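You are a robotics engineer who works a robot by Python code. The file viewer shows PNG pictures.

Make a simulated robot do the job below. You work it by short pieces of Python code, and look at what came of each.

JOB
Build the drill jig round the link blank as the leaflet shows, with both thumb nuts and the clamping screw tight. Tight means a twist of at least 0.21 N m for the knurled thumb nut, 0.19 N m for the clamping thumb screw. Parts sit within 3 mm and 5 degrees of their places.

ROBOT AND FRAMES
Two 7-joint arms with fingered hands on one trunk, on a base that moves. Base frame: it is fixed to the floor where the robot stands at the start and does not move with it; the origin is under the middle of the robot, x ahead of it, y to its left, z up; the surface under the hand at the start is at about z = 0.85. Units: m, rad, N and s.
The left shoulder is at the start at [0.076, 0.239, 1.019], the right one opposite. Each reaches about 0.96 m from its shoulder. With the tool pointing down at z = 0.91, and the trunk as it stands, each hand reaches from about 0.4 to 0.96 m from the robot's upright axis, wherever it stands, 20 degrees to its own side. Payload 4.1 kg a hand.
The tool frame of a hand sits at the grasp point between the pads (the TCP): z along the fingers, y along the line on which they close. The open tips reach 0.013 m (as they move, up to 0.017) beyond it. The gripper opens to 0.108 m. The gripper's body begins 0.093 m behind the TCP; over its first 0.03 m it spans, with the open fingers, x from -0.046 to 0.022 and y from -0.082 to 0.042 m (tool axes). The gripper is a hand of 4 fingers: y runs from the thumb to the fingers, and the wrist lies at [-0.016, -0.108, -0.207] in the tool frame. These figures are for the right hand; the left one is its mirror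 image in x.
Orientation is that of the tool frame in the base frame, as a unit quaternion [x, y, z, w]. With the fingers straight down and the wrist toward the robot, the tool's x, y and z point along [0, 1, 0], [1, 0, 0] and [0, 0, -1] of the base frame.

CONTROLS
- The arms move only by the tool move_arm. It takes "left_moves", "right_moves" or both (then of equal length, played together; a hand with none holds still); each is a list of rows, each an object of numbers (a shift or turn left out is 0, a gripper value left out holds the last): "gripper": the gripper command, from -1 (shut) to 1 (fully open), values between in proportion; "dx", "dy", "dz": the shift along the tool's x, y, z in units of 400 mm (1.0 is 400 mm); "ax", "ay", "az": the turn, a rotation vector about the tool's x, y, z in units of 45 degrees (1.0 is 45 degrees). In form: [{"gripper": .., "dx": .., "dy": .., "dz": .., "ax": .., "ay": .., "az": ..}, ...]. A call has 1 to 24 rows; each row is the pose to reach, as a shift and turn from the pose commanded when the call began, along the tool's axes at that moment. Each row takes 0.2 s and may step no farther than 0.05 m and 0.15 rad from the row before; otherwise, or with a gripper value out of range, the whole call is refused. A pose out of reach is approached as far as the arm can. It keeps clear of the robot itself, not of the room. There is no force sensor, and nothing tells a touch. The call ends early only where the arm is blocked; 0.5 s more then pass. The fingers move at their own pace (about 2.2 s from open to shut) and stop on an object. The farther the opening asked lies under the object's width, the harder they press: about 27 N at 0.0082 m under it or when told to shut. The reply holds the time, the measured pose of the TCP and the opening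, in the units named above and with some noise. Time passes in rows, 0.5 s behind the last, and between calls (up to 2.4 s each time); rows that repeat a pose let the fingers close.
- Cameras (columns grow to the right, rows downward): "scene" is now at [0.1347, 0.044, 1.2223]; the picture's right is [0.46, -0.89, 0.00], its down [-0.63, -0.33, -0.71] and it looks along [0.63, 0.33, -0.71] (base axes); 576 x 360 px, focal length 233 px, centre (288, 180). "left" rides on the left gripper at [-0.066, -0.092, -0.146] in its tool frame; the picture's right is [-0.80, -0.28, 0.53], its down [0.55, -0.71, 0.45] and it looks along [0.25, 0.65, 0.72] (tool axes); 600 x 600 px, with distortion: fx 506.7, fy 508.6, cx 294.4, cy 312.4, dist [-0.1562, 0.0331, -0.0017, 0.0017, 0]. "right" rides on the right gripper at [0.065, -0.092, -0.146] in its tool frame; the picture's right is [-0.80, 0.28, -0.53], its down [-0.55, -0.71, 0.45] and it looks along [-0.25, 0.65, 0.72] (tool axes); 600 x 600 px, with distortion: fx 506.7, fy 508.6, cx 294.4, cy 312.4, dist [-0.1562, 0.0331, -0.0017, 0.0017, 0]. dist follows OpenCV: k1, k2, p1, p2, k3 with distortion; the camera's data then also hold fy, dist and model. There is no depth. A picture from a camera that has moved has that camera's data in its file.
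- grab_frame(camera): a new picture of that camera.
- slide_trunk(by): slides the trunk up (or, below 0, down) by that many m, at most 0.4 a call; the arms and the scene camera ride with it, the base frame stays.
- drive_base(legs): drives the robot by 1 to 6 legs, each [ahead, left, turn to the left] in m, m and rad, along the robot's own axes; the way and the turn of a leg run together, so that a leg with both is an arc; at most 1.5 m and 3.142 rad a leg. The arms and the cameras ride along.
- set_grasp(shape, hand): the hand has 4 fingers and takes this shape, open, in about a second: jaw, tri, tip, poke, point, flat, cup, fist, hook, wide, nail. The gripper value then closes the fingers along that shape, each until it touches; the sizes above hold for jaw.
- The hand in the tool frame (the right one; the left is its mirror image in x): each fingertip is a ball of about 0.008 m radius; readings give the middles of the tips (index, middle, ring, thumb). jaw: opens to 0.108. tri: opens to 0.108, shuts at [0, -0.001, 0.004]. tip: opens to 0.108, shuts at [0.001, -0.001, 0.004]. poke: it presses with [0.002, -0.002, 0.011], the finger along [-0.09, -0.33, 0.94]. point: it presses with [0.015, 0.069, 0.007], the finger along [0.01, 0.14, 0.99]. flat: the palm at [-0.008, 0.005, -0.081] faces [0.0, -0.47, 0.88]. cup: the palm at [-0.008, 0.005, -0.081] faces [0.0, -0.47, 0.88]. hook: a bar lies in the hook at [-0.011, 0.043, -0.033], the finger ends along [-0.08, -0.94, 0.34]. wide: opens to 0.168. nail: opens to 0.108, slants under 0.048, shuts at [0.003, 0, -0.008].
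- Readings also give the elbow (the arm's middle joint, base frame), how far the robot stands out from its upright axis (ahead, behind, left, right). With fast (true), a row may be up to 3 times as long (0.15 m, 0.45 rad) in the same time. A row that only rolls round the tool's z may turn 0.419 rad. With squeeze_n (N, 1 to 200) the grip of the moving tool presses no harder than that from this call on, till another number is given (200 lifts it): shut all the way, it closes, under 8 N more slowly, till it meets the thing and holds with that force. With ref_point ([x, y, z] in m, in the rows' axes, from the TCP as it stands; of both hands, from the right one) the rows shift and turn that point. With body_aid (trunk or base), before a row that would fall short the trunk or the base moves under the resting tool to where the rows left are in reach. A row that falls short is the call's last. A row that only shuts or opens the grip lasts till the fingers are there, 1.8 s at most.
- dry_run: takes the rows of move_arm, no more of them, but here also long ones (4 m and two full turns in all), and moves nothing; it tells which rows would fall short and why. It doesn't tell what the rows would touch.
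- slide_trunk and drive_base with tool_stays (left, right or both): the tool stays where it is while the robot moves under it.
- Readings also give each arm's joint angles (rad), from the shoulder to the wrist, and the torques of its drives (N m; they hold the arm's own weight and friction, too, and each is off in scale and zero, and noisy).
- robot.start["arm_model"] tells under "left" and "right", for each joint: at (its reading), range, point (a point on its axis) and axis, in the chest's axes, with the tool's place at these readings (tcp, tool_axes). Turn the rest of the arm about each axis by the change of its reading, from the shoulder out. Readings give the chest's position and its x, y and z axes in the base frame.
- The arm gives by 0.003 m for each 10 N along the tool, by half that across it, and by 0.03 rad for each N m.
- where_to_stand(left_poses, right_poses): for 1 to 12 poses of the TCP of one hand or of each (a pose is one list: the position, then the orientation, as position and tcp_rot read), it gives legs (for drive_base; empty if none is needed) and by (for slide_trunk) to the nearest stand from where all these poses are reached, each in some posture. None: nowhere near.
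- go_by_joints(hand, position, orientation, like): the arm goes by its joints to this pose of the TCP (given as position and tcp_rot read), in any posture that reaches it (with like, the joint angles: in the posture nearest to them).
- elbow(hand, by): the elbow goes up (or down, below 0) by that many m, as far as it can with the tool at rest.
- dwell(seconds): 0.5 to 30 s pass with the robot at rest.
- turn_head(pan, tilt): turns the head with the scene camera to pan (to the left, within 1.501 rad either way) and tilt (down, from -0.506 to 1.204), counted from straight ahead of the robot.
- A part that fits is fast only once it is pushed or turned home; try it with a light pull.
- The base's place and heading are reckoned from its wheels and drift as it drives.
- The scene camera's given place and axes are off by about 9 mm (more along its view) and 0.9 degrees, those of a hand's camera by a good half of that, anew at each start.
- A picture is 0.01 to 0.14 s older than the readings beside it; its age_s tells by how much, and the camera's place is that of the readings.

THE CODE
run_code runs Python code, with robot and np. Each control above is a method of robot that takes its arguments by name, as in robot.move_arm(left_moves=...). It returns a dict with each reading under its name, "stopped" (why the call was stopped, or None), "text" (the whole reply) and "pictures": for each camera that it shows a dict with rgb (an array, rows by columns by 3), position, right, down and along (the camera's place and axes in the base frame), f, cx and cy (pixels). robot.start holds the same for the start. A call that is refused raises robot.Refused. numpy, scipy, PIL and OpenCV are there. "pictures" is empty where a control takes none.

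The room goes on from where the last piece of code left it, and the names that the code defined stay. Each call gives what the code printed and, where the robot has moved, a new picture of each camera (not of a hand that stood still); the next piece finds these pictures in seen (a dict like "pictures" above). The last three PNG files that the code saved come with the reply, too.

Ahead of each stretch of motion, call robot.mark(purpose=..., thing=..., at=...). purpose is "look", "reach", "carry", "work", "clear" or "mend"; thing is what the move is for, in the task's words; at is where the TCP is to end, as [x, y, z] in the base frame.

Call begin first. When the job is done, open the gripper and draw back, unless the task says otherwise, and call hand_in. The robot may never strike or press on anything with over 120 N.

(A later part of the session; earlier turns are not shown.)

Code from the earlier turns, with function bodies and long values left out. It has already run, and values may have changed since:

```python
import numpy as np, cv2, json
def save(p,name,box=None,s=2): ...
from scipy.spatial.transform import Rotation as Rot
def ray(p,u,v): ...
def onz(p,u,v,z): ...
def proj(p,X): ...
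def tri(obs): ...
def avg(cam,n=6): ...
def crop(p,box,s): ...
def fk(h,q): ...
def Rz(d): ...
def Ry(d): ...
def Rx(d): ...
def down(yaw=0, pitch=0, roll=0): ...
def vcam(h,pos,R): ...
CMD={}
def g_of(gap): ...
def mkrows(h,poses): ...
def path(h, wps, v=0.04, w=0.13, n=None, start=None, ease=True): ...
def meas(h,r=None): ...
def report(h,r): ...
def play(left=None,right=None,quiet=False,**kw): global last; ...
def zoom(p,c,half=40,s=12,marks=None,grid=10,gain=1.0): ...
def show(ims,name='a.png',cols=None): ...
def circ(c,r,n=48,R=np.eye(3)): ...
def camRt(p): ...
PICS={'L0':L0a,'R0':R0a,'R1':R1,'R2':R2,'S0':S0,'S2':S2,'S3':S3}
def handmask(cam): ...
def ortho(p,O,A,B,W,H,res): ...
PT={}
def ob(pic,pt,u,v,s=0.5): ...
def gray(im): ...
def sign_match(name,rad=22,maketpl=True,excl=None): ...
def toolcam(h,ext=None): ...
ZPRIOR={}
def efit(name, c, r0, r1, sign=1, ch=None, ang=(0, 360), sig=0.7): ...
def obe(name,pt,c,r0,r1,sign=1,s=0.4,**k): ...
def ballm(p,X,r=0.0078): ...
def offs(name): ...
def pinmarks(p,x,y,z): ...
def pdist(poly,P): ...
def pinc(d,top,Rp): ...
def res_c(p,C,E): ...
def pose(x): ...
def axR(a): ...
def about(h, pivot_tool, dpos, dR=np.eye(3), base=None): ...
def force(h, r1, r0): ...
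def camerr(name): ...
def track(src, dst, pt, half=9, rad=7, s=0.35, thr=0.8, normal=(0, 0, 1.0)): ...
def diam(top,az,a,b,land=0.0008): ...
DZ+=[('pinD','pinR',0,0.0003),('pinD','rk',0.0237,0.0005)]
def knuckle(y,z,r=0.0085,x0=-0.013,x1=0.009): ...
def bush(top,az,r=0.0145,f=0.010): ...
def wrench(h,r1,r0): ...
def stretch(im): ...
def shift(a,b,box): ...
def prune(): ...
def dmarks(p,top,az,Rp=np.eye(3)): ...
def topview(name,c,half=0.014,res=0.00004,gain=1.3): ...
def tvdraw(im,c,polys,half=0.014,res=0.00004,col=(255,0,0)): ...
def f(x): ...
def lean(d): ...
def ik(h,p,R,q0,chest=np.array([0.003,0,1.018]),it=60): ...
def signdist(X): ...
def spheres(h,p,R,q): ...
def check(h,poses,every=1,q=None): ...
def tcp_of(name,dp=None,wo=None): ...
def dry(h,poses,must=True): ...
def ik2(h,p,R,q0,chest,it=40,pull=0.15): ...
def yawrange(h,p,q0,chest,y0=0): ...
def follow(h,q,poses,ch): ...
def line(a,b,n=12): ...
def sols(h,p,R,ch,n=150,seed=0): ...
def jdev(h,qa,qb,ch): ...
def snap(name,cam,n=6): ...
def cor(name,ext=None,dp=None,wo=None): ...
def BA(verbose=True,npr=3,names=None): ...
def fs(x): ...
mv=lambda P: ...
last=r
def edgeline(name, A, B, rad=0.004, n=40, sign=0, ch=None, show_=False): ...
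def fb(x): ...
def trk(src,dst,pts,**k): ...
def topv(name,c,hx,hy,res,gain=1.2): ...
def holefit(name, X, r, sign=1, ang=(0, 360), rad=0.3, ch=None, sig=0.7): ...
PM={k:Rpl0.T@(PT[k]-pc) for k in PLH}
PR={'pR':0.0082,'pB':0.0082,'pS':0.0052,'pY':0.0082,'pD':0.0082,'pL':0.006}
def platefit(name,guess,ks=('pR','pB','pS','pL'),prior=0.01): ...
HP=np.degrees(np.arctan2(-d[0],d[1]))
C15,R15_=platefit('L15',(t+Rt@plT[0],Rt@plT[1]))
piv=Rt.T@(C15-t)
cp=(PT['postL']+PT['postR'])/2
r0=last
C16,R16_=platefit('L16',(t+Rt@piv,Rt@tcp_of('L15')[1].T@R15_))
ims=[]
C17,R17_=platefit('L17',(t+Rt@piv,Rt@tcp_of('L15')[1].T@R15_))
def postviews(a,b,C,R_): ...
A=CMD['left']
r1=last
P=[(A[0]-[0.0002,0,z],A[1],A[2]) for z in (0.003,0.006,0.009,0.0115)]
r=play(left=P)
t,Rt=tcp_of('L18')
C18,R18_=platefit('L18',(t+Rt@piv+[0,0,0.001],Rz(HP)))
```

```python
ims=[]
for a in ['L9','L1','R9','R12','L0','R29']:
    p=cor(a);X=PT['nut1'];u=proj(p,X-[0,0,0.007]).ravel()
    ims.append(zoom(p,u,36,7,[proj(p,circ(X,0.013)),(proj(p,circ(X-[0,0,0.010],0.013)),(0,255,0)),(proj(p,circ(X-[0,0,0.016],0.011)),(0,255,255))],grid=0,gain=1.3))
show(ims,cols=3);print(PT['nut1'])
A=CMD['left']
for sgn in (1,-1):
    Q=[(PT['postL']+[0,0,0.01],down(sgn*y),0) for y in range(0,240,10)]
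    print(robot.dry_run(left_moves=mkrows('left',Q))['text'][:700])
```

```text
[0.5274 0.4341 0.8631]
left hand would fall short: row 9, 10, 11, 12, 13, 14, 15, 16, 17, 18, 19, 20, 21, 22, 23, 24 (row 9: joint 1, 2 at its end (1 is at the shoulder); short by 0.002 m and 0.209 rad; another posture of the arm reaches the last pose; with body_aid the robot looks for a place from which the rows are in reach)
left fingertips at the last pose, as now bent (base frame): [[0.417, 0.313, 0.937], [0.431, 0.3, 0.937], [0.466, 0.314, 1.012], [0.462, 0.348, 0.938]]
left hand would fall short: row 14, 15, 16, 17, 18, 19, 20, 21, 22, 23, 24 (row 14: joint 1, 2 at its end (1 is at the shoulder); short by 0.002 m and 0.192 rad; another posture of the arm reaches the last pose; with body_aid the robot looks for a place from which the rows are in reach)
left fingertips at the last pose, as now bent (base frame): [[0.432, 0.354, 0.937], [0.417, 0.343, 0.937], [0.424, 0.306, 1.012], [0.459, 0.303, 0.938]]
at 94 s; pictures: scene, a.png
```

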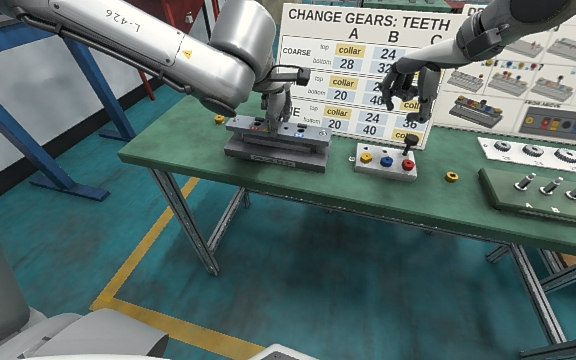

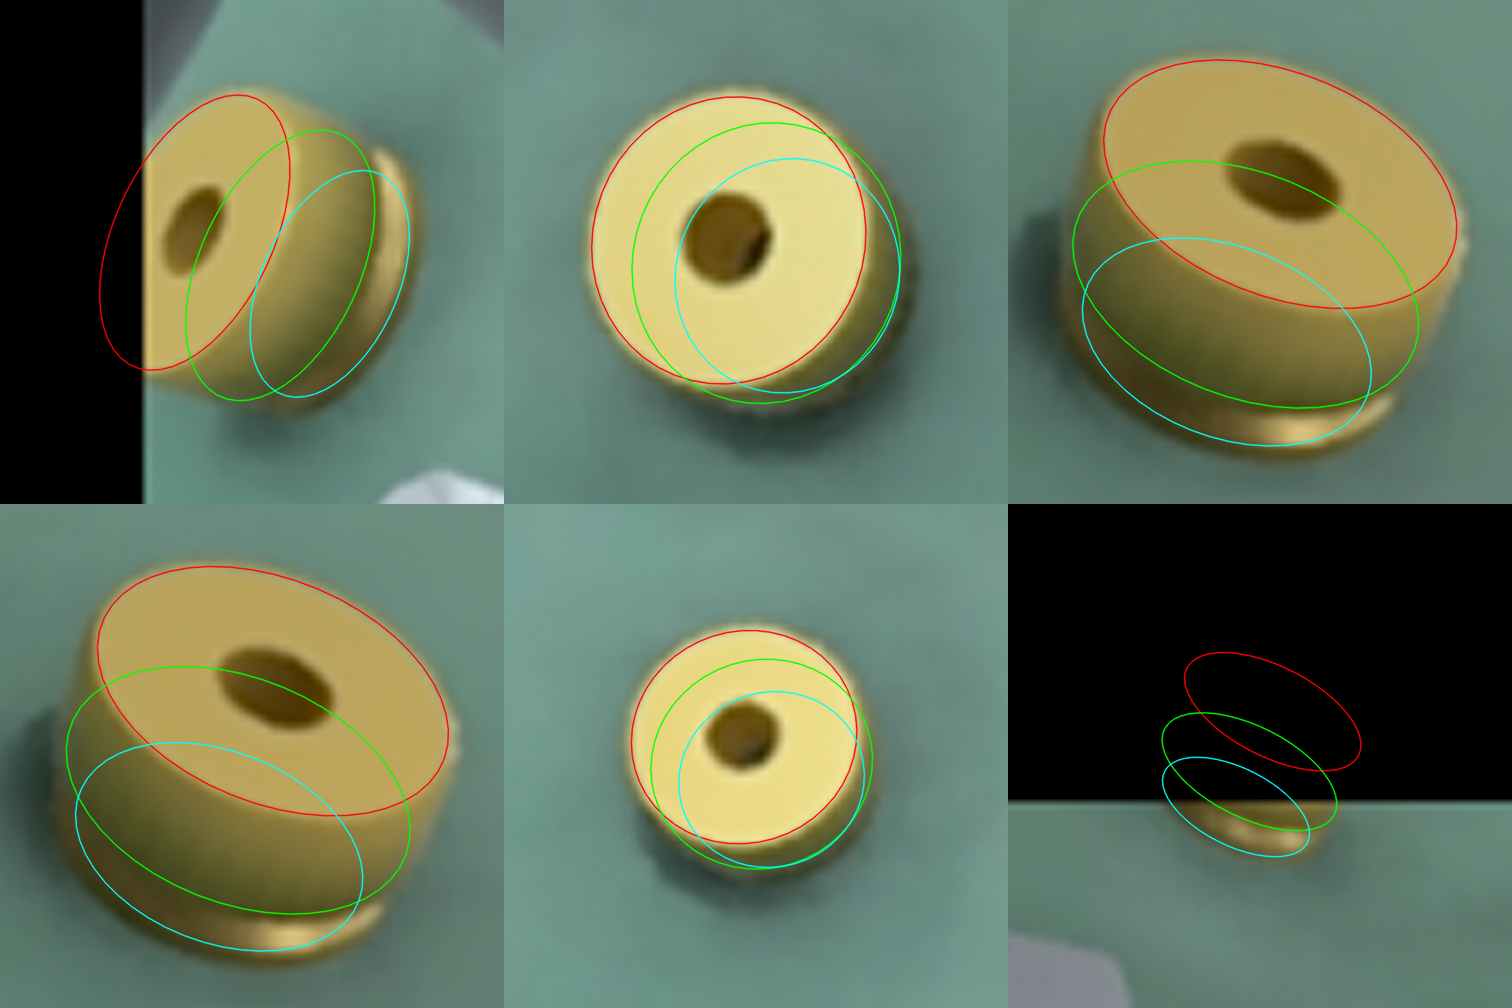

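```python
A=CMD['left'];oL=np.array([0.0012,0.002,0.004])
NT=np.array([0.0003,0.001,-0.0022])   # nut top centre in the tool frame
Rk=down(15);gn=PT['nut1']-Rk@NT+oL;print(gn)
rel=[(A[0]+[0,0,0.004],A[1],g_of(0.05)),(A[0]+[0,0,0.007],A[1],g_of(0.06)),(A[0]+[0,0,0.016],A[1],g_of(0.062))]
P=path('left',[(A[0]+[0.002,0.008,0.05],A[1],g_of(0.06)),((0.49,0.36,0.972),down(10),g_of(0.05)),(gn+[-0.003,-0.006,0.07],Rk,g_of(0.046)),(gn+[0,0,0.028],Rk,g_of(0.044))],start=list(rel[-1]),v=0.042,w=0.135)
print(len(P),[np.round(x[0],3).tolist() for x in P]);dry('left',rel+P+[(gn,Rk,0)])
robot.mark(purpose='clear',thing='bushing plate',at=(A[0]+[0,0,0.05]).tolist())
r=play(left=rel+P[:2],quiet=True)
robot.mark(purpose='reach',thing='knurled thumb nut',at=gn.tolist())
r=play(left=P[2:])
for a,c_ in [('L19','left'),('R38','right'),('S24','scene')]: snap(a,c_);print(a,sign_match(a))
trk('R37','R38',['bY','bB','bR','baseBR','postR'],half=7,rad=5)
p=cor('L19');show([zoom(p,proj(p,PT['nut1']).ravel(),45,8,[proj(p,circ(PT['nut1'],0.0135)),proj(p,circ(PT['nut1'],0.0042))]),crop(PICS['R38'],(0,0,240,300),3)])
```

```text
[0.5277 0.4355 0.8649]
9 [[0.449, 0.227, 0.958], [0.453, 0.241, 0.97], [0.462, 0.275, 0.971], [0.476, 0.319, 0.972], [0.49, 0.359, 0.972], [0.507, 0.397, 0.963], [0.523, 0.426, 0.941], [0.527, 0.434, 0.913], [0.528, 0.436, 0.893]]
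every row is in reach
left t 97.0 pos [0.5259 0.4365 0.8901] err mm [-1.8  1.  -2.8] rot err deg [-0.2  0.3 -0. ] gap 0.0444 
   q [-0.977, 2.374, 0.805, 1.967, 1.246, -0.784, 1.395] tau [19.92, 2.39, 9.15, -3.93, -1.05, 0.29, -0.03] stopped None
L19 0
R38 8
S24 15
at 97 s; pictures: scene, left, a.png
```

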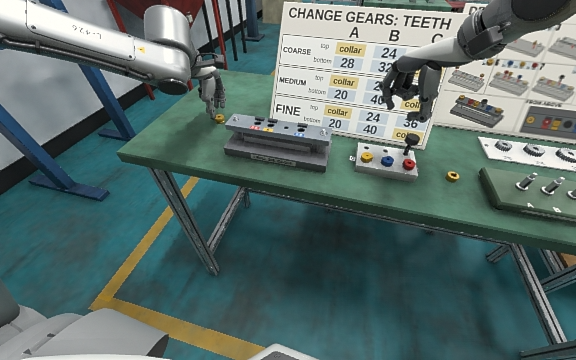

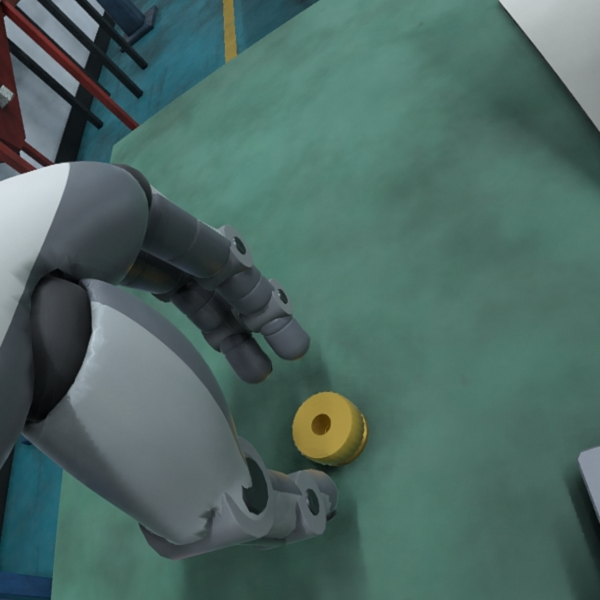

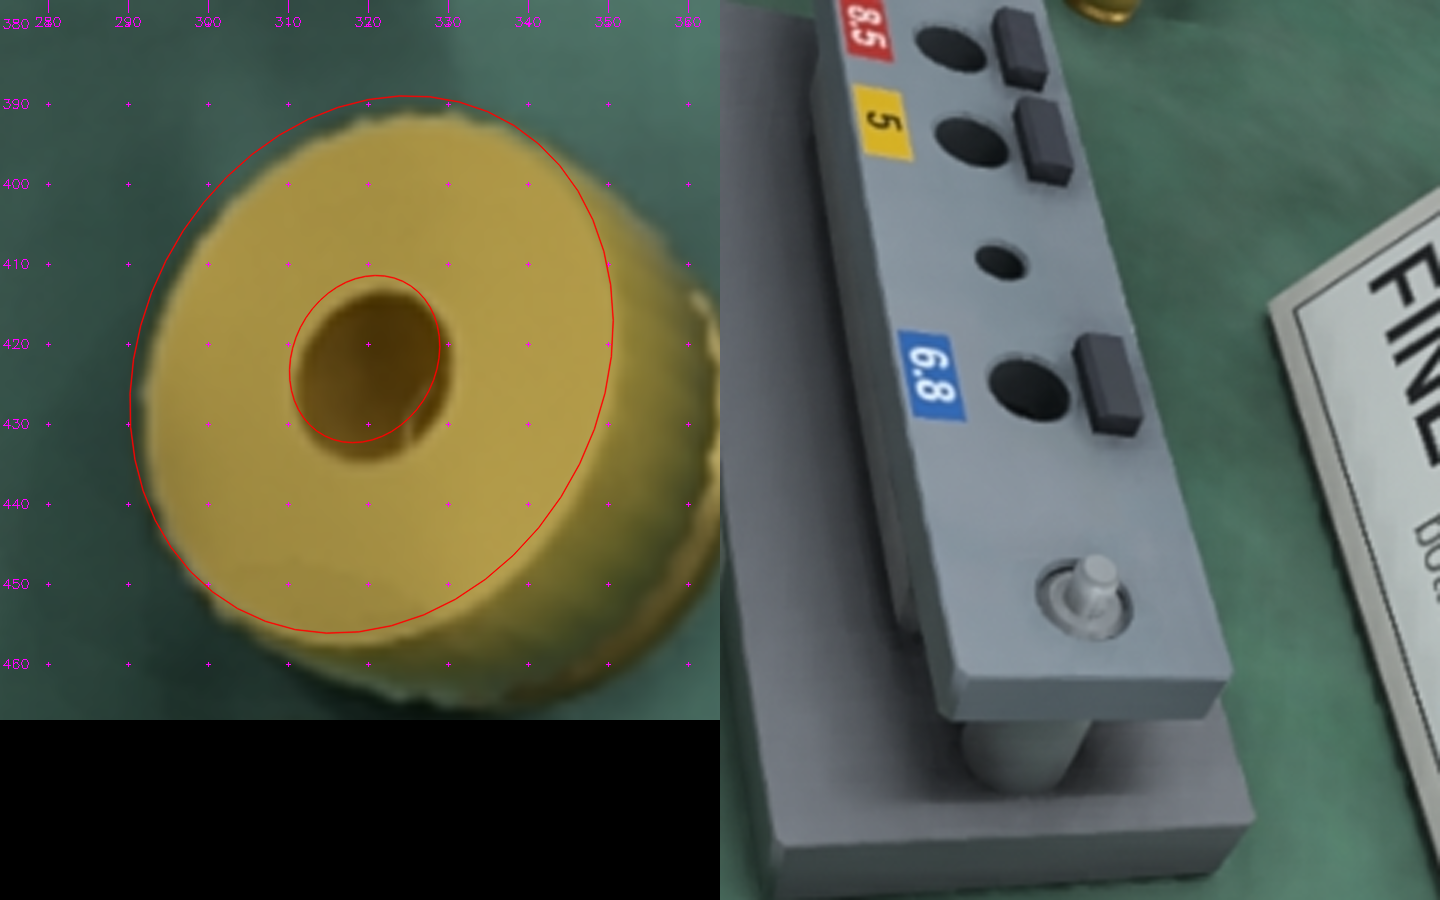

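```python
X,r_,e,uv=holefit('L19',PT['nut1'],0.0043);print(X-PT['nut1'],r_,e);ob('L19','nut1',*uv,0.4)
BA(npr=3,names=['nut1']);print(offs('L19'))
gn=PT['nut1']-Rk@NT+offs('L19');print(gn)
P=[(gn+[0,0,z],Rk,g_of(g_)) for z,g_ in ((0.018,0.042),(0.008,0.04),(0.002,0.037),(0,0.035))]
r0=last
r=play(left=P+[(gn,Rk,-1)]*2,squeeze_n=14);print(wrench('left',r,r0),r['left_fingertips'])
snap('L20','left');p=cor('L20');t,Rt=tcp_of('L20')
M=[ballm(p,t+Rt@x) for x in np.array(r['left_fingertips'])[[0,1,3]]]
show([zoom(p,(290,415),75,6,M+[(proj(p,circ(t+Rt@NT,0.0042)),(0,255,255))],gain=1.3,grid=0)])
```

```text
[-0.0011 -0.0004  0.    ] 0.004295602337033798 0.023122620014935646
epoch 1 [ 1.1 -0.8 -1.1  0.   0.1 -0.3] sd [0.7 0.8 0.8 0.3 0.3 0.3]
L19 1 rms 0.07 dp [ 0.7 -0.3  0.  -0.3 -0.5  0.1] []
R38 13 rms 0.07 dp [ 1.3 -0.3 -1.2 -0.1 -0.5  0.7] []
S24 15 rms 0.04 dp [-0.1 -0.  -0.3 -0.   0.   0. ] []
nut1 [0.5273 0.434  0.8631] [0.5 0.4 0.7]
[0.0028 0.0006 0.0066]
[0.5293 0.4341 0.8674]
left t 99.4 pos [0.528  0.4333 0.8647] err mm [-1.3 -0.8 -2.7] rot err deg [-0.1  0.2 -0. ] gap 0.0219 
   q [-1.005, 2.405, 0.754, 1.967, 1.166, -0.724, 1.477] tau [19.59, 1.3, 7.64, -4.63, -1.11, 0.16, 0.0] stopped None
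(array([-0.0695, -2.5621,  1.6221]), array([0.2871, 0.5086, 0.1447])) [[-0.0092, 0.0156, 0.0043], [0.0097, 0.0183, 0.0041], [0.0264, -0.0074, -0.0627], [0.0009, -0.0201, 0.0037]]
at 99 s; pictures: scene, left, a.png
```

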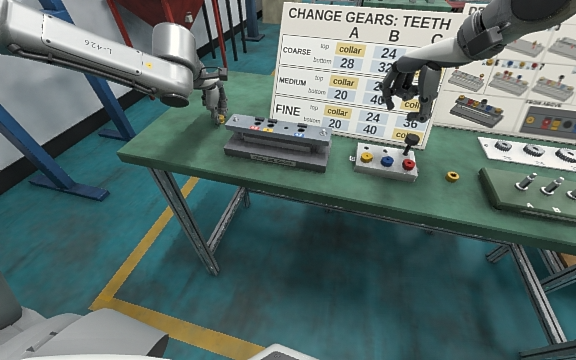

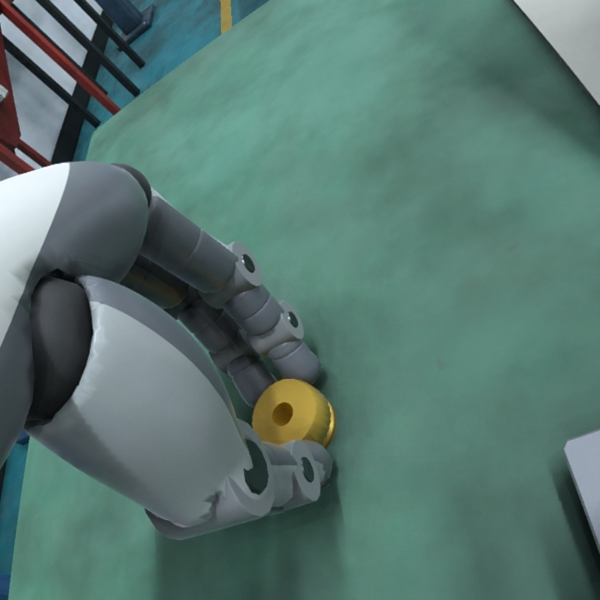

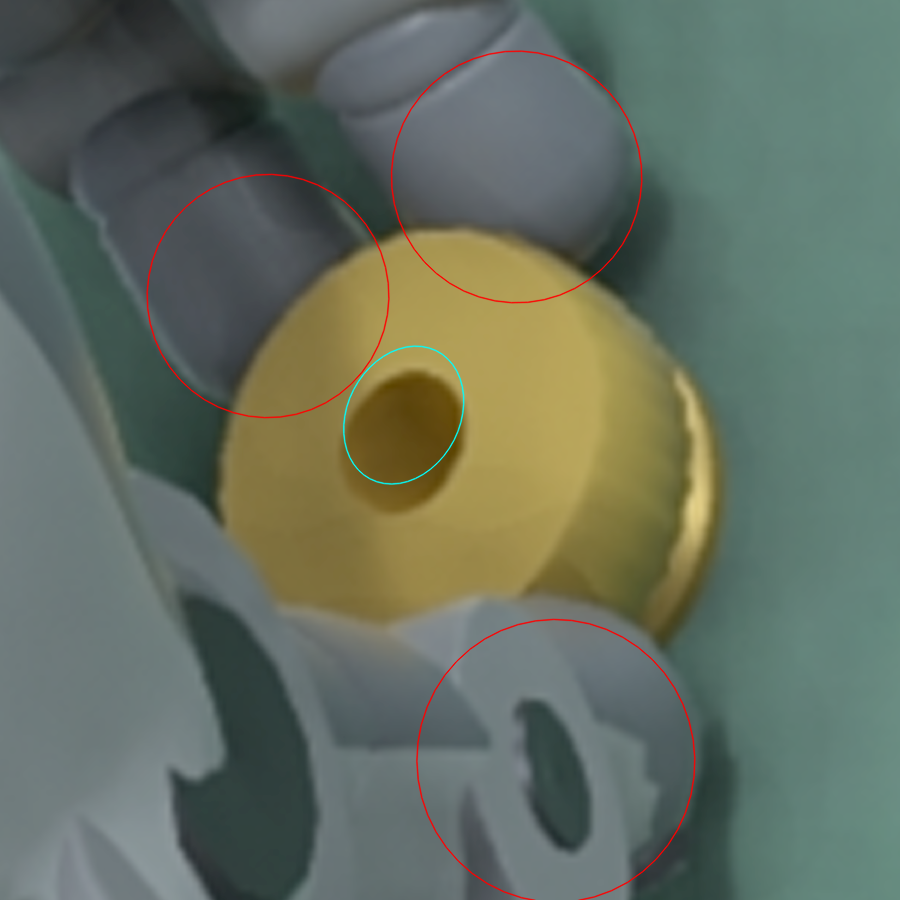

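```python
X,r_,e,uv=holefit('L20',t+Rt@NT+[-0.001,0,0],0.0043);nT=Rt.T@(X-t);print(nT,r_,e,uv,X-PT['nut1'])
oL=np.array([0.0012,0.0015,0.0048])
hov=PT['postL']+[0,0,0.0215]-Rk@nT+oL;print(hov)
P=path('left',[(gn+[0,0,0.03],),(gn+[-0.02,-0.025,0.085],),(hov+[0.008,0.01,0.012],),(hov,)],v=0.035)
print([np.round(x[0],3).tolist() for x in P]);dry('left',P)
robot.mark(purpose='carry',thing='knurled thumb nut',at=(hov-[0,0,0.008]).tolist())
r=play(left=P);print(r['left_fingertips'])
for a,c_ in [('L21','left'),('R39','right'),('S25','scene')]: snap(a,c_);print(a,sign_match(a))
trk('R38','R39',['bY','bB','bR','baseBR','postR'],half=7,rad=5)
save(PICS['L21'],'a.png');save(PICS['S25'],'b.png',(190,80,340,180),8)
```

```text
[ 0.0009 -0.0006 -0.0022] 0.004247633406285371 0.030100200225889606 [282.0582 413.5307] [-0.0007 -0.001   0.0008]
[0.4443 0.3285 0.9562]
[[0.529, 0.434, 0.884], [0.527, 0.431, 0.916], [0.513, 0.414, 0.948], [0.496, 0.392, 0.959], [0.471, 0.362, 0.966], [0.452, 0.338, 0.968], [0.444, 0.329, 0.956]]
every row is in reach
left t 101.3 pos [0.4478 0.3263 0.9567] err mm [ 3.5 -2.2  0.5] rot err deg [-0.1  0.2 -0. ] gap 0.0206 
   q [-0.7, 2.389, 0.836, 2.276, 1.346, -1.016, 1.613] tau [16.79, 3.44, 8.05, -5.45, -1.27, 0.16, 0.01] stopped None
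[[-0.0092, 0.0156, 0.0043], [0.0105, 0.0165, 0.0044], [0.0269, -0.0045, -0.0711], [0.0015, -0.0193, 0.003]]
L21 1
R39 8
S25 15
at 101 s; pictures: scene, left, a.png, b.png
```

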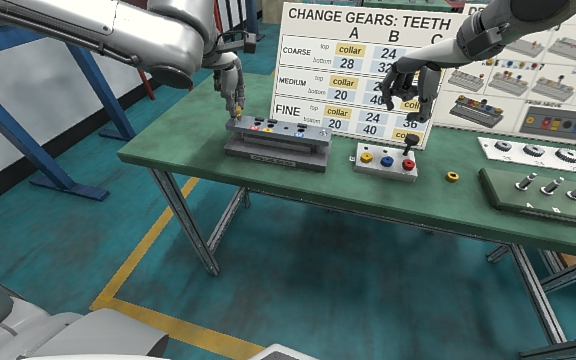

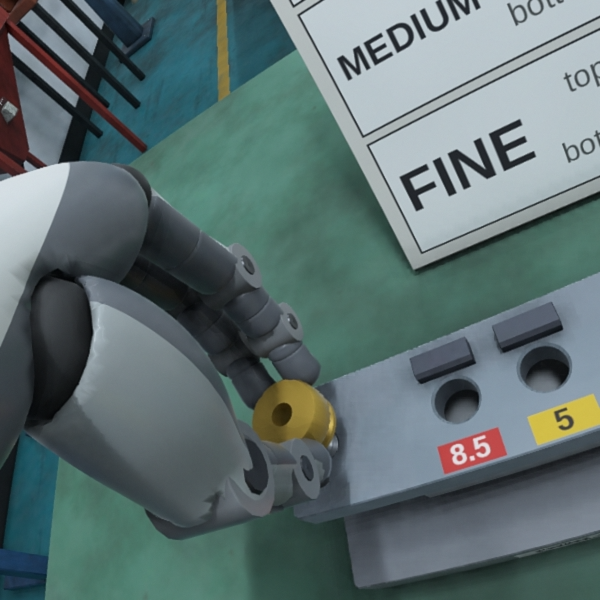

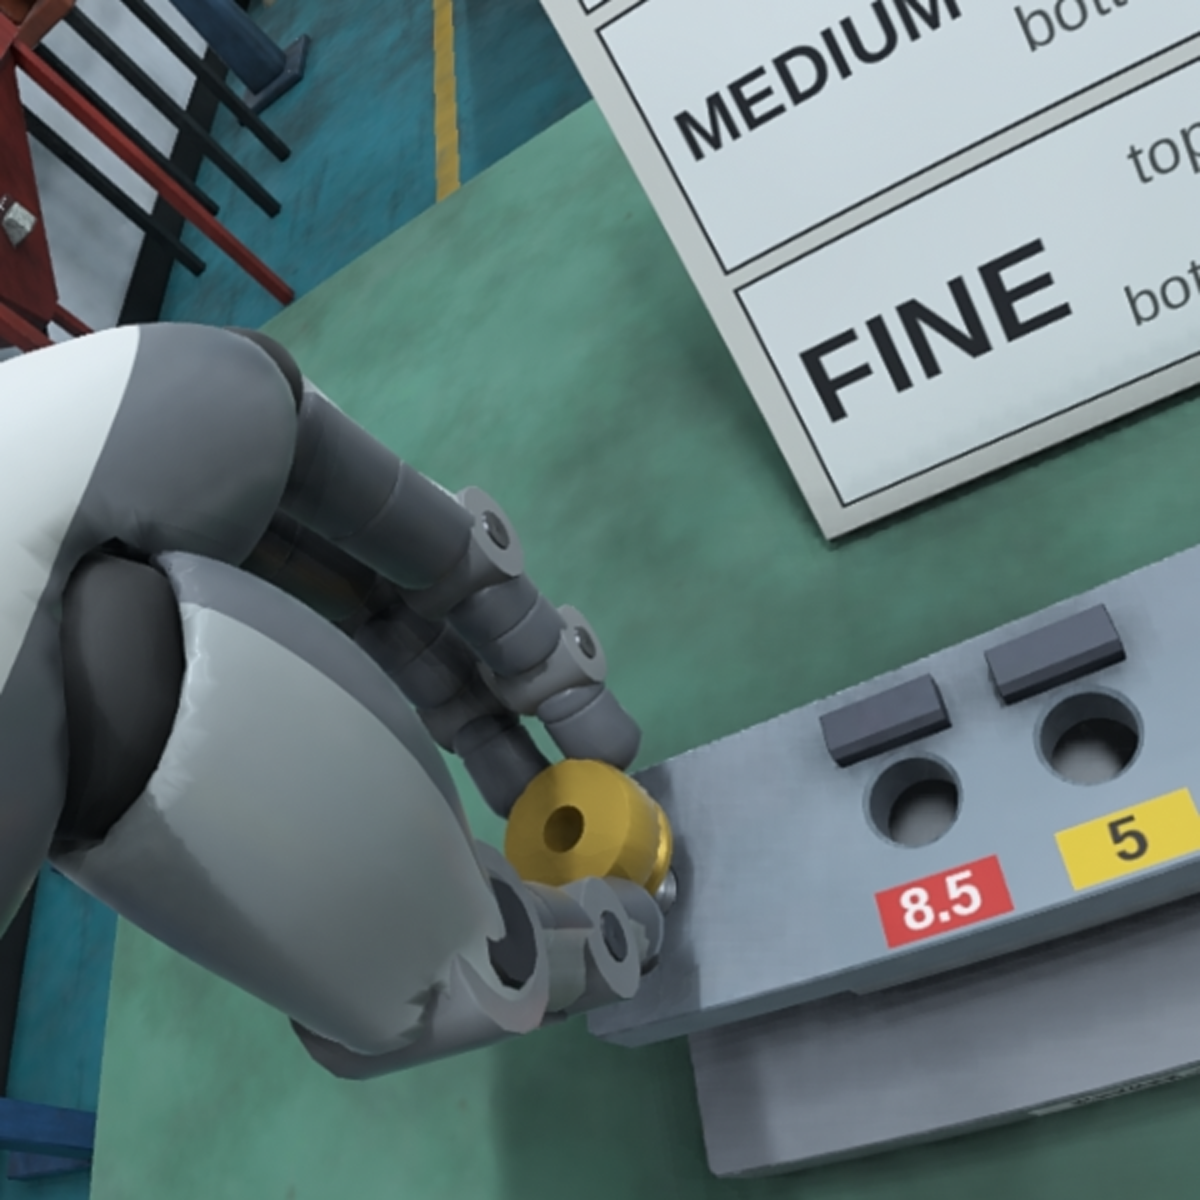

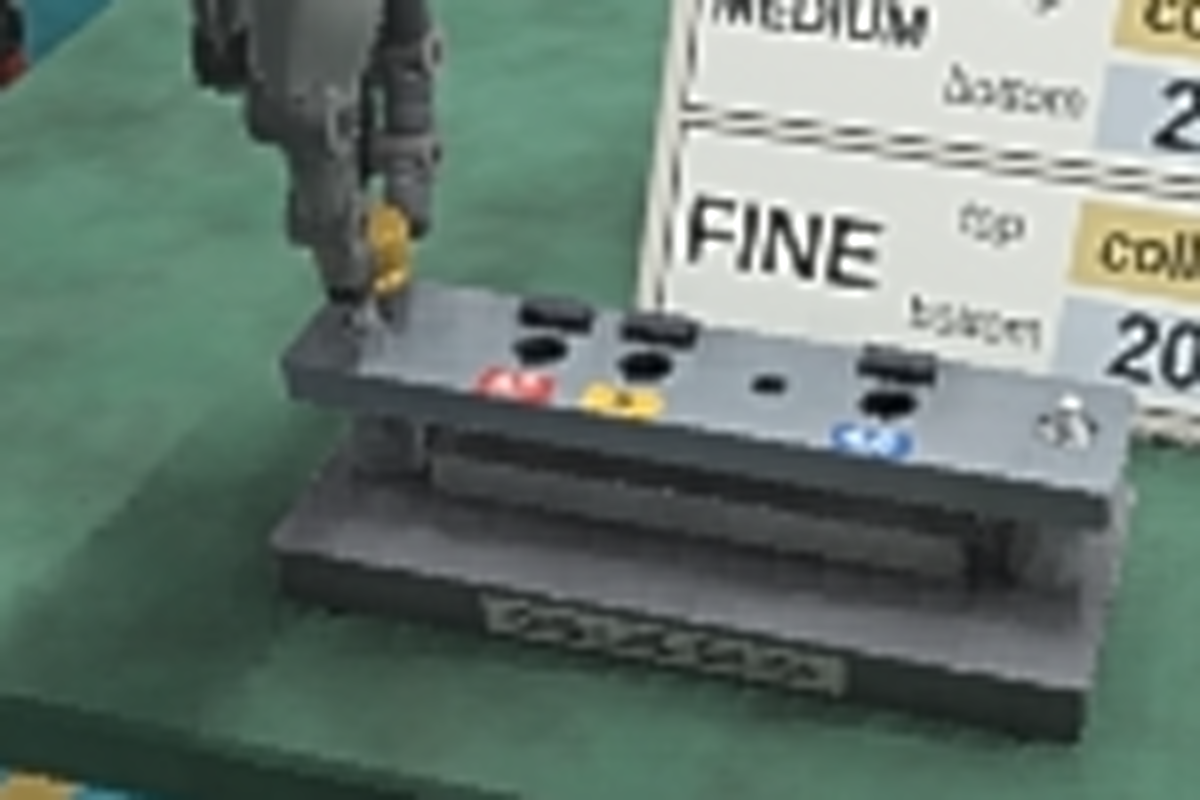

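```python
ZP=0.922
JR=Rz(HP);JC=np.array([cp[0],cp[1],ZP])
JP={'j'+k[1]:JC+JR@PM[k] for k in ['pD','pY','pS','pB']}
def labelfit(name,X,col,half=0.018,res=0.0001):
    n=int(2*half/res);im,m,_=ortho(cor(name),np.array(X)+[half,half,0],np.array([0,-1.,0]),np.array([-1.,0,0]),n,n,res);I=im.astype(float);R_,G_,B_=I[...,0],I[...,1],I[...,2];S_=I.sum(2)+30
    v={'D':(R_-G_)/S_,'Y':((R_+G_)/2-B_)/S_,'B':(B_-R_)/S_}[col];bg=np.median(v);hi=np.percentile(v,93)
    mk=(v>(bg+hi)/2).astype(np.uint8);nl,lab,st,ce=cv2.connectedComponentsWithStats(mk)
    if nl<2: return None
    k=1+np.argmax(st[1:,4]);pts=np.argwhere(lab==k)[:,::-1].astype(np.float32);hull=cv2.convexHull(pts);M=cv2.moments(hull)
    if M['m00']==0: return None
    u,v_=M['m10']/M['m00'],M['m01']/M['m00'];area=M['m00']*res*res*1e6
    return np.array(X)+[half-v_*res,half-u*res,0],area
for a in ['L18','R38','R39','L21']:
    for k in 'DYB':
        X=JP['j'+k]-JR[:,0]*0.019;u=proj(cor(a),X).ravel()
        if u.min()>15 and u.max()<585: print(a,k,labelfit(a,X,k))
```

```text
L18 D (array([0.4209, 0.2593, 0.922 ]), 137.28)
L18 Y (array([0.4313, 0.2507, 0.922 ]), 344.66)
L18 B (array([0.4308, 0.1685, 0.922 ]), 219.61500000000004)
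R38 Y (array([0.427, 0.242, 0.922]), 215.25000000000003)
R38 B (array([0.4304, 0.1695, 0.922 ]), 225.35000000000002)
R39 Y (array([0.4271, 0.2416, 0.922 ]), 215.82)
R39 B (array([0.4304, 0.1691, 0.922 ]), 225.55)
L21 D (array([0.426 , 0.2726, 0.922 ]), 217.94500000000002)
L21 Y (array([0.4276, 0.2405, 0.922 ]), 217.055)
at 101 s; pictures: none, as the robot has not moved
```

```python
def plate_obs(a,labels='DYB',holes='DYSB',verbose=False):
    p=cor(a);H,W=p['rgb'].shape[:2];got=[]
    for k in labels:
        X=PT.get('l'+k,JP['j'+k]-JR[:,0]*0.019);u=proj(p,circ(X,0.011,8))
        if (X-p['position'])@p['along']<0.05 or u.min()<1 or u[:,0].max()>W-2 or u[:,1].max()>H-2: continue
        o=labelfit(a,X,k)
        if o and 195<o[1]<238 and np.linalg.norm(o[0]-X)<0.007: ob(a,'l'+k,*proj(p,o[0]).ravel(),0.4);PT.setdefault('l'+k,o[0]);got.append('l'+k)
    for k in holes:
        X=PT.get('j'+k,JP['j'+k]);r0_=PR['p'+k];u=proj(p,circ(X,r0_*1.2,8))
        if (X-p['position'])@p['along']<0.05 or u.min()<1 or u[:,0].max()>W-2 or u[:,1].max()>H-2: continue
        Y,r_,e,uv=holefit(a,X,r0_,rad=0.3)
        if verbose: print(a,k,np.round((Y-X)*1e3,1),round(r_*1e3,2),round(e,2))
        if abs(r_-r0_)<0.0003 and e<0.12: ob(a,'j'+k,*uv,0.6);PT.setdefault('j'+k,Y);got.append('j'+k)
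    return got
print(plate_obs('L18','B','SB',1),plate_obs('R38',verbose=1),plate_obs('R39',verbose=1),plate_obs('L21',verbose=1))
for k in ['lD','lY','lB','jD','jY','jS','jB']: ZPRIOR[k]=(0.922,0.001)
for k in ['lD','lB']: DZ.append(('lY',k,0,0.0002))
for k in ['jD','jS','jB']: DZ.append(('jY',k,0,0.0002))
print(trk('L8','L21',['signBL']));
BA(npr=3,names=['lD','lY','lB','jD','jY','jS','jB','postL','postR']);print(prune(),offs('L21'),JP)
t,Rt=tcp_of('L21');X,r_,e,uv=holefit('L21',t+Rt@nT,0.0043);print(uv,X-PT['postL'],Rt.T@(X-t))
p=cor('L21');show([zoom(p,(300,430),55,8,[proj(p,circ(X,0.0042)),proj(p,circ(X-[0,0,0.0165],0.0125)),(proj(p,circ(PT['postL'],0.003)),(0,255,0)),(proj(p,circ(PT['postL']-[0,0,0.01],0.004)),(0,255,0)),(proj(p,circ(PT['postL']-[0,0,0.01],0.007)),(0,255,0))],gain=1.3,grid=0)])
```

```text
L18 S [-0.1  0.1  0. ] 5.11 0.04
L18 B [-0.1  0.1  0. ] 8.13 0.03
R38 D [-0.2  0.4  0. ] 7.97 0.11
R38 Y [-0.2  0.3  0. ] 7.95 0.05
R38 S [-0.1  0.1  0. ] 5.02 0.09
R38 B [-0.2  0.1  0. ] 8.03 0.04
R39 D [ 0.1 -0.4  0. ] 7.99 0.09
R39 Y [ 0.1 -0.4  0. ] 7.96 0.1
R39 S [-0.1 -0.3  0. ] 5.03 0.06
R39 B [-0.2 -0.5  0. ] 8.04 0.05
L21 D [ 0.1 -0.3  0. ] 8.32 0.11
L21 Y [ 0.4 -0.1  0. ] 8.15 0.07
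['lB', 'jS', 'jB'] ['lY', 'lB', 'jD', 'jY', 'jS', 'jB'] ['lY', 'lB', 'jD', 'jY', 'jS', 'jB'] ['lD', 'lY', 'jD', 'jY']
{}
epoch 1 [ 0.9 -0.9 -1.1  0.1  0.1 -0.3] sd [0.7 0.8 0.8 0.3 0.3 0.3]
L21 5 rms 0.10 dp [ 0.1  0.5  0.5  0.1  0.2 -0.2] []
R39 19 rms 0.09 dp [ 1.  -0.3 -1.1 -0.1 -0.4  0.7] []
S25 15 rms 0.03 dp [-0.1 -0.  -0.1 -0.   0.   0. ] []
lD [0.4254 0.2721 0.9227] [0.5 0.5 0.4]
lY [0.4269 0.2403 0.9227] [0.4 0.5 0.4]
lB [0.4302 0.1683 0.9227] [0.4 0.4 0.4]
jD [0.4445 0.2729 0.9218] [0.4 0.5 0.4]
jY [0.4462 0.2411 0.9218] [0.4 0.5 0.3]
jS [0.4479 0.2041 0.9218] [0.4 0.5 0.4]
jB [0.4495 0.1691 0.9218] [0.4 0.4 0.4]
postL [0.4424 0.3277 0.9318] [0.4 0.4 0.4]
postR [0.4522 0.1182 0.9315] [0.3 0.3 0.3]
[] [-0.0017  0.0027  0.0051] {'jD': array([0.4448, 0.273 , 0.922 ]), 'jY': array([0.4463, 0.2412, 0.922 ]), 'jS': array([0.4481, 0.2041, 0.922 ]), 'jB': array([0.4497, 0.1692, 0.922 ])}
[281.3288 413.9502] [ 0.0028 -0.0008  0.0215] [ 0.0012 -0.0006 -0.0022]
at 101 s; pictures: a.png
```

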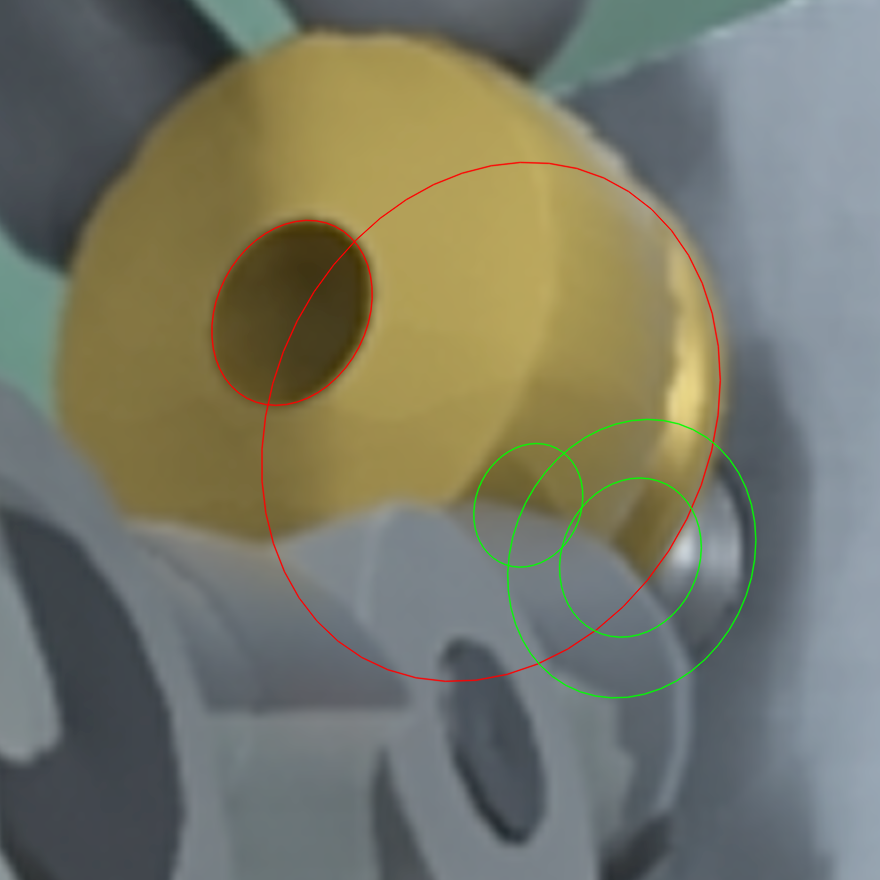

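```python
nT=Rt.T@(X-t);A=CMD['left']
B=A[0]+[-0.0028,0.0008,-0.0035]
r=play(left=[(A[0]+[-0.002,0.0006,-0.0015],A[1],-1),(B,A[1],-1)]);r0=r
def nutlook(nm,post='postL',h='left'):
    global nT
    snap(nm,h);n=sign_match(nm);g_=plate_obs(nm);BA(npr=1,names=[]);prune()
    t,Rt=tcp_of(nm);X,r_,e,uv=holefit(nm,t+Rt@nT,0.0043);print(n,g_,'offs',np.round(offs(nm)*1e3,1),'hole px',np.round(uv,1),'r',round(r_*1e3,2),round(e,2),'nut-post',np.round((X-PT[post])*1e3,1),'in tool',np.round(Rt.T@(X-t)*1e3,1))
    p=cor(nm);show([zoom(p,(300,430),60,7,[proj(p,circ(X,0.0042)),proj(p,circ(X-[0,0,0.0165],0.0125)),(proj(p,circ(PT[post],0.003)),(0,255,0)),(proj(p,circ(PT[post]-[0,0,0.01],0.0125)),(0,255,0))],gain=1.3,grid=0)])
    return X
X=nutlook('L22')
```

```text
left t 102.2 pos [0.4422 0.3283 0.9528] err mm [ 0.7 -1.   0.1] rot err deg [-0.1  0.2 -0. ] gap 0.0206 
   q [-0.7, 2.377, 0.831, 2.292, 1.333, -1.018, 1.618] tau [16.54, 3.7, 7.59, -5.17, -1.3, 0.22, 0.08] stopped None
epoch 1 [ 1.  -0.9 -1.1  0.   0.1 -0.3] sd [0.7 0.8 0.8 0.3 0.3 0.3]
L22 4 rms 0.12 dp [ 0.3  0.3 -0.2  0.1  0.3 -0.6] []
1 ['lD', 'jD', 'jY'] offs [-0.5  1.7  4.9] hole px [281.6 413.9] r 4.21 0.02 nut-post [-1.2  0.9 18.3] in tool [ 1.2 -0.6 -2.2]
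at 102 s; pictures: scene, left, a.png
```

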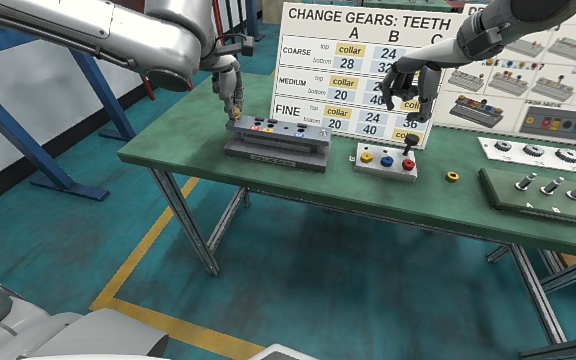

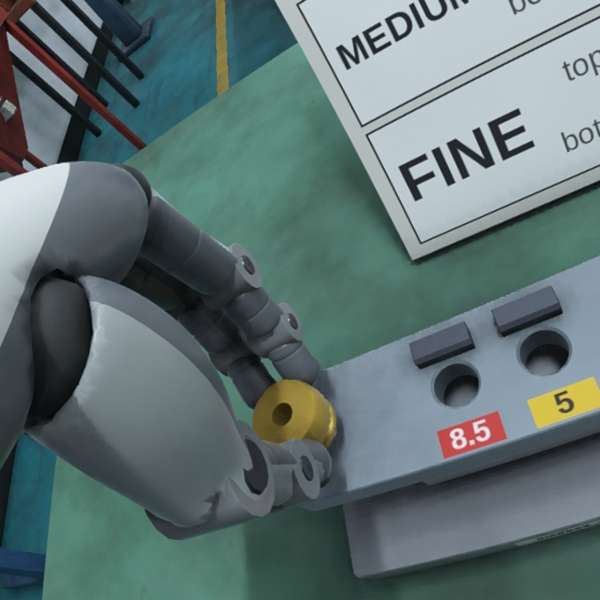

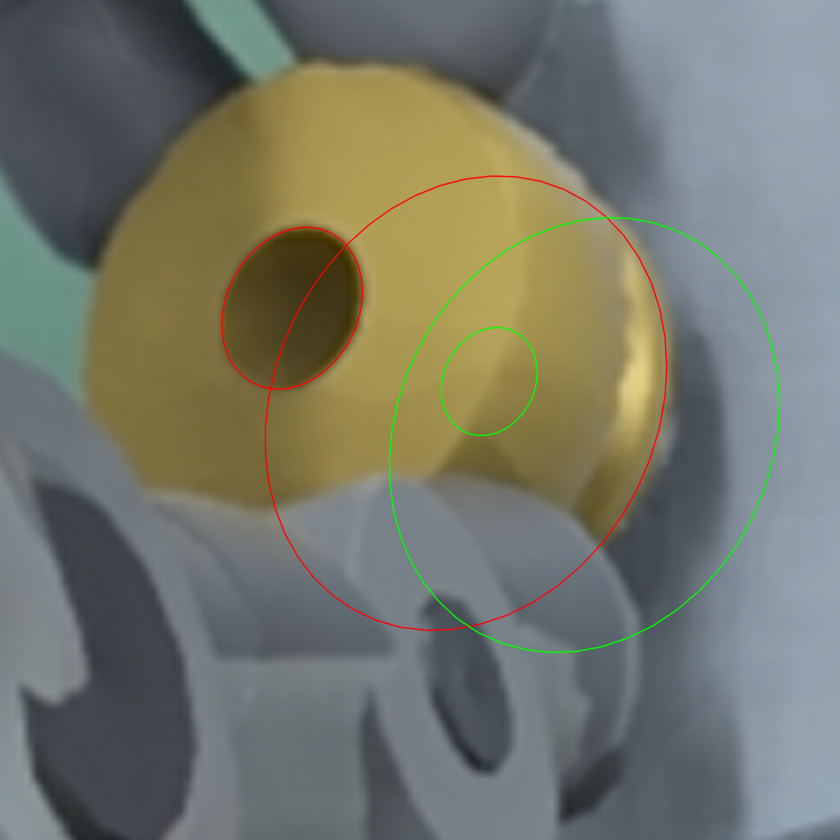

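```python
A=CMD['left'];B=A[0]+[0.0014,-0.0008,0]
r=play(left=[(B-[0,0,z],A[1],-1) for z in (0.0003,0.0015,0.003,0.0045,0.006)]);print(wrench('left',r,r0))
X=nutlook('L23')
```

```text
left t 103.7 pos [0.444  0.3267 0.9473] err mm [ 1.1 -1.8  0.6] rot err deg [-0.1  0.2 -0. ] gap 0.0206 
   q [-0.712, 2.382, 0.822, 2.295, 1.311, -1.007, 1.635] tau [15.38, 2.79, 6.39, -4.75, -0.82, -0.31, -0.22] stopped None
(array([ 1.9035, -3.0081,  0.4212]), array([ 0.1565, -0.3018,  0.2422]))
epoch 1 [ 0.9 -0.9 -1.1  0.   0.1 -0.3] sd [0.7 0.8 0.8 0.3 0.3 0.3]
L23 5 rms 0.12 dp [-0.7  0.3  0.5  0.3  0.1  0.8] []
1 ['lD', 'lY', 'jD', 'jY'] offs [0.1 1.7 4.5] hole px [282.3 413. ] r 4.26 0.03 nut-post [-0.2 -0.3 12.6] in tool [ 0.8 -0.5 -2.2]
at 104 s; pictures: scene, left, a.png
```

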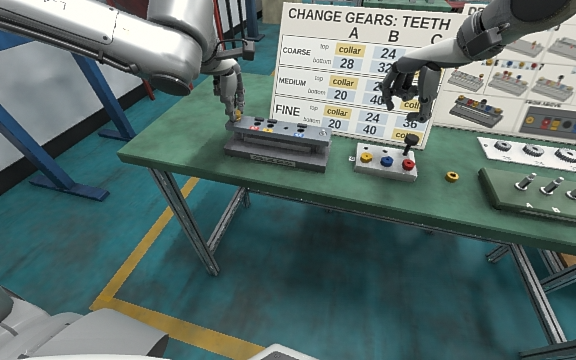

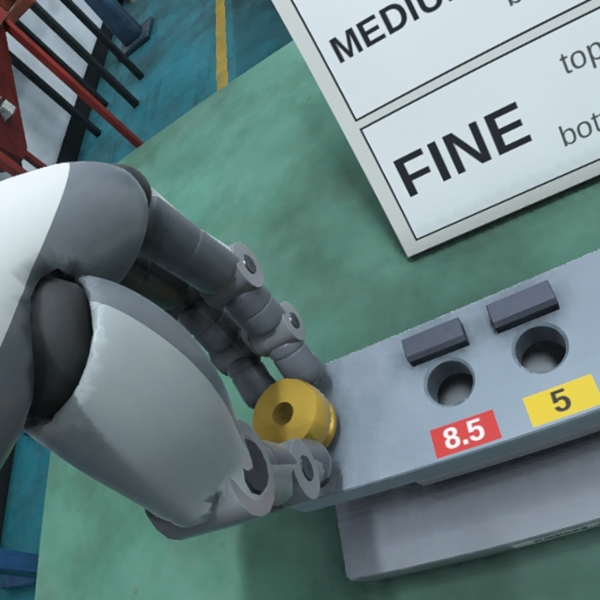

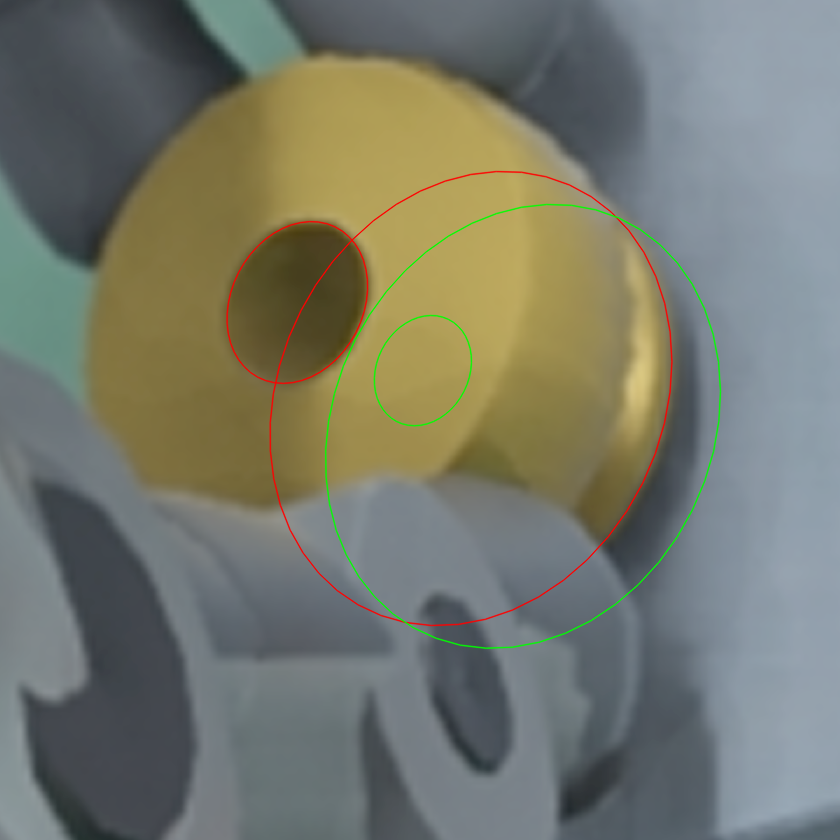

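```python
A=CMD['left'];B=A[0]+[0.0002,0.0002,0]
r=play(left=[(B-[0,0,z],A[1],-1) for z in (0.0015,0.003,0.004)]);print(wrench('left',r,r0))
X=nutlook('L24')
```

```text
left t 104.8 pos [0.4436 0.3273 0.9455] err mm [ 0.5 -1.4  2.8] rot err deg [-0.2 -0.  -0.1] gap 0.0207 
   q [-0.716, 2.384, 0.82, 2.293, 1.302, -1.002, 1.641] tau [12.18, 4.33, 4.01, -2.72, 0.03, -0.22, -0.26] stopped None
(array([ 0.9367, -0.782 ,  8.5052]), array([-0.2084, -0.3062,  0.0476]))
epoch 1 [ 0.9 -0.9 -1.1  0.   0.2 -0.3] sd [0.7 0.8 0.8 0.3 0.3 0.3]
L24 5 rms 0.08 dp [-0.3 -0.8  0.1 -0.6  0.6  0. ] []
1 ['lD', 'lY', 'jD', 'jY'] offs [-0.   2.1  1.6] hole px [280.9 412.8] r 4.29 0.04 nut-post [ 0.3  0.2 11.6] in tool [ 1.2 -0.1 -2.2]
at 105 s; pictures: scene, a.png
```

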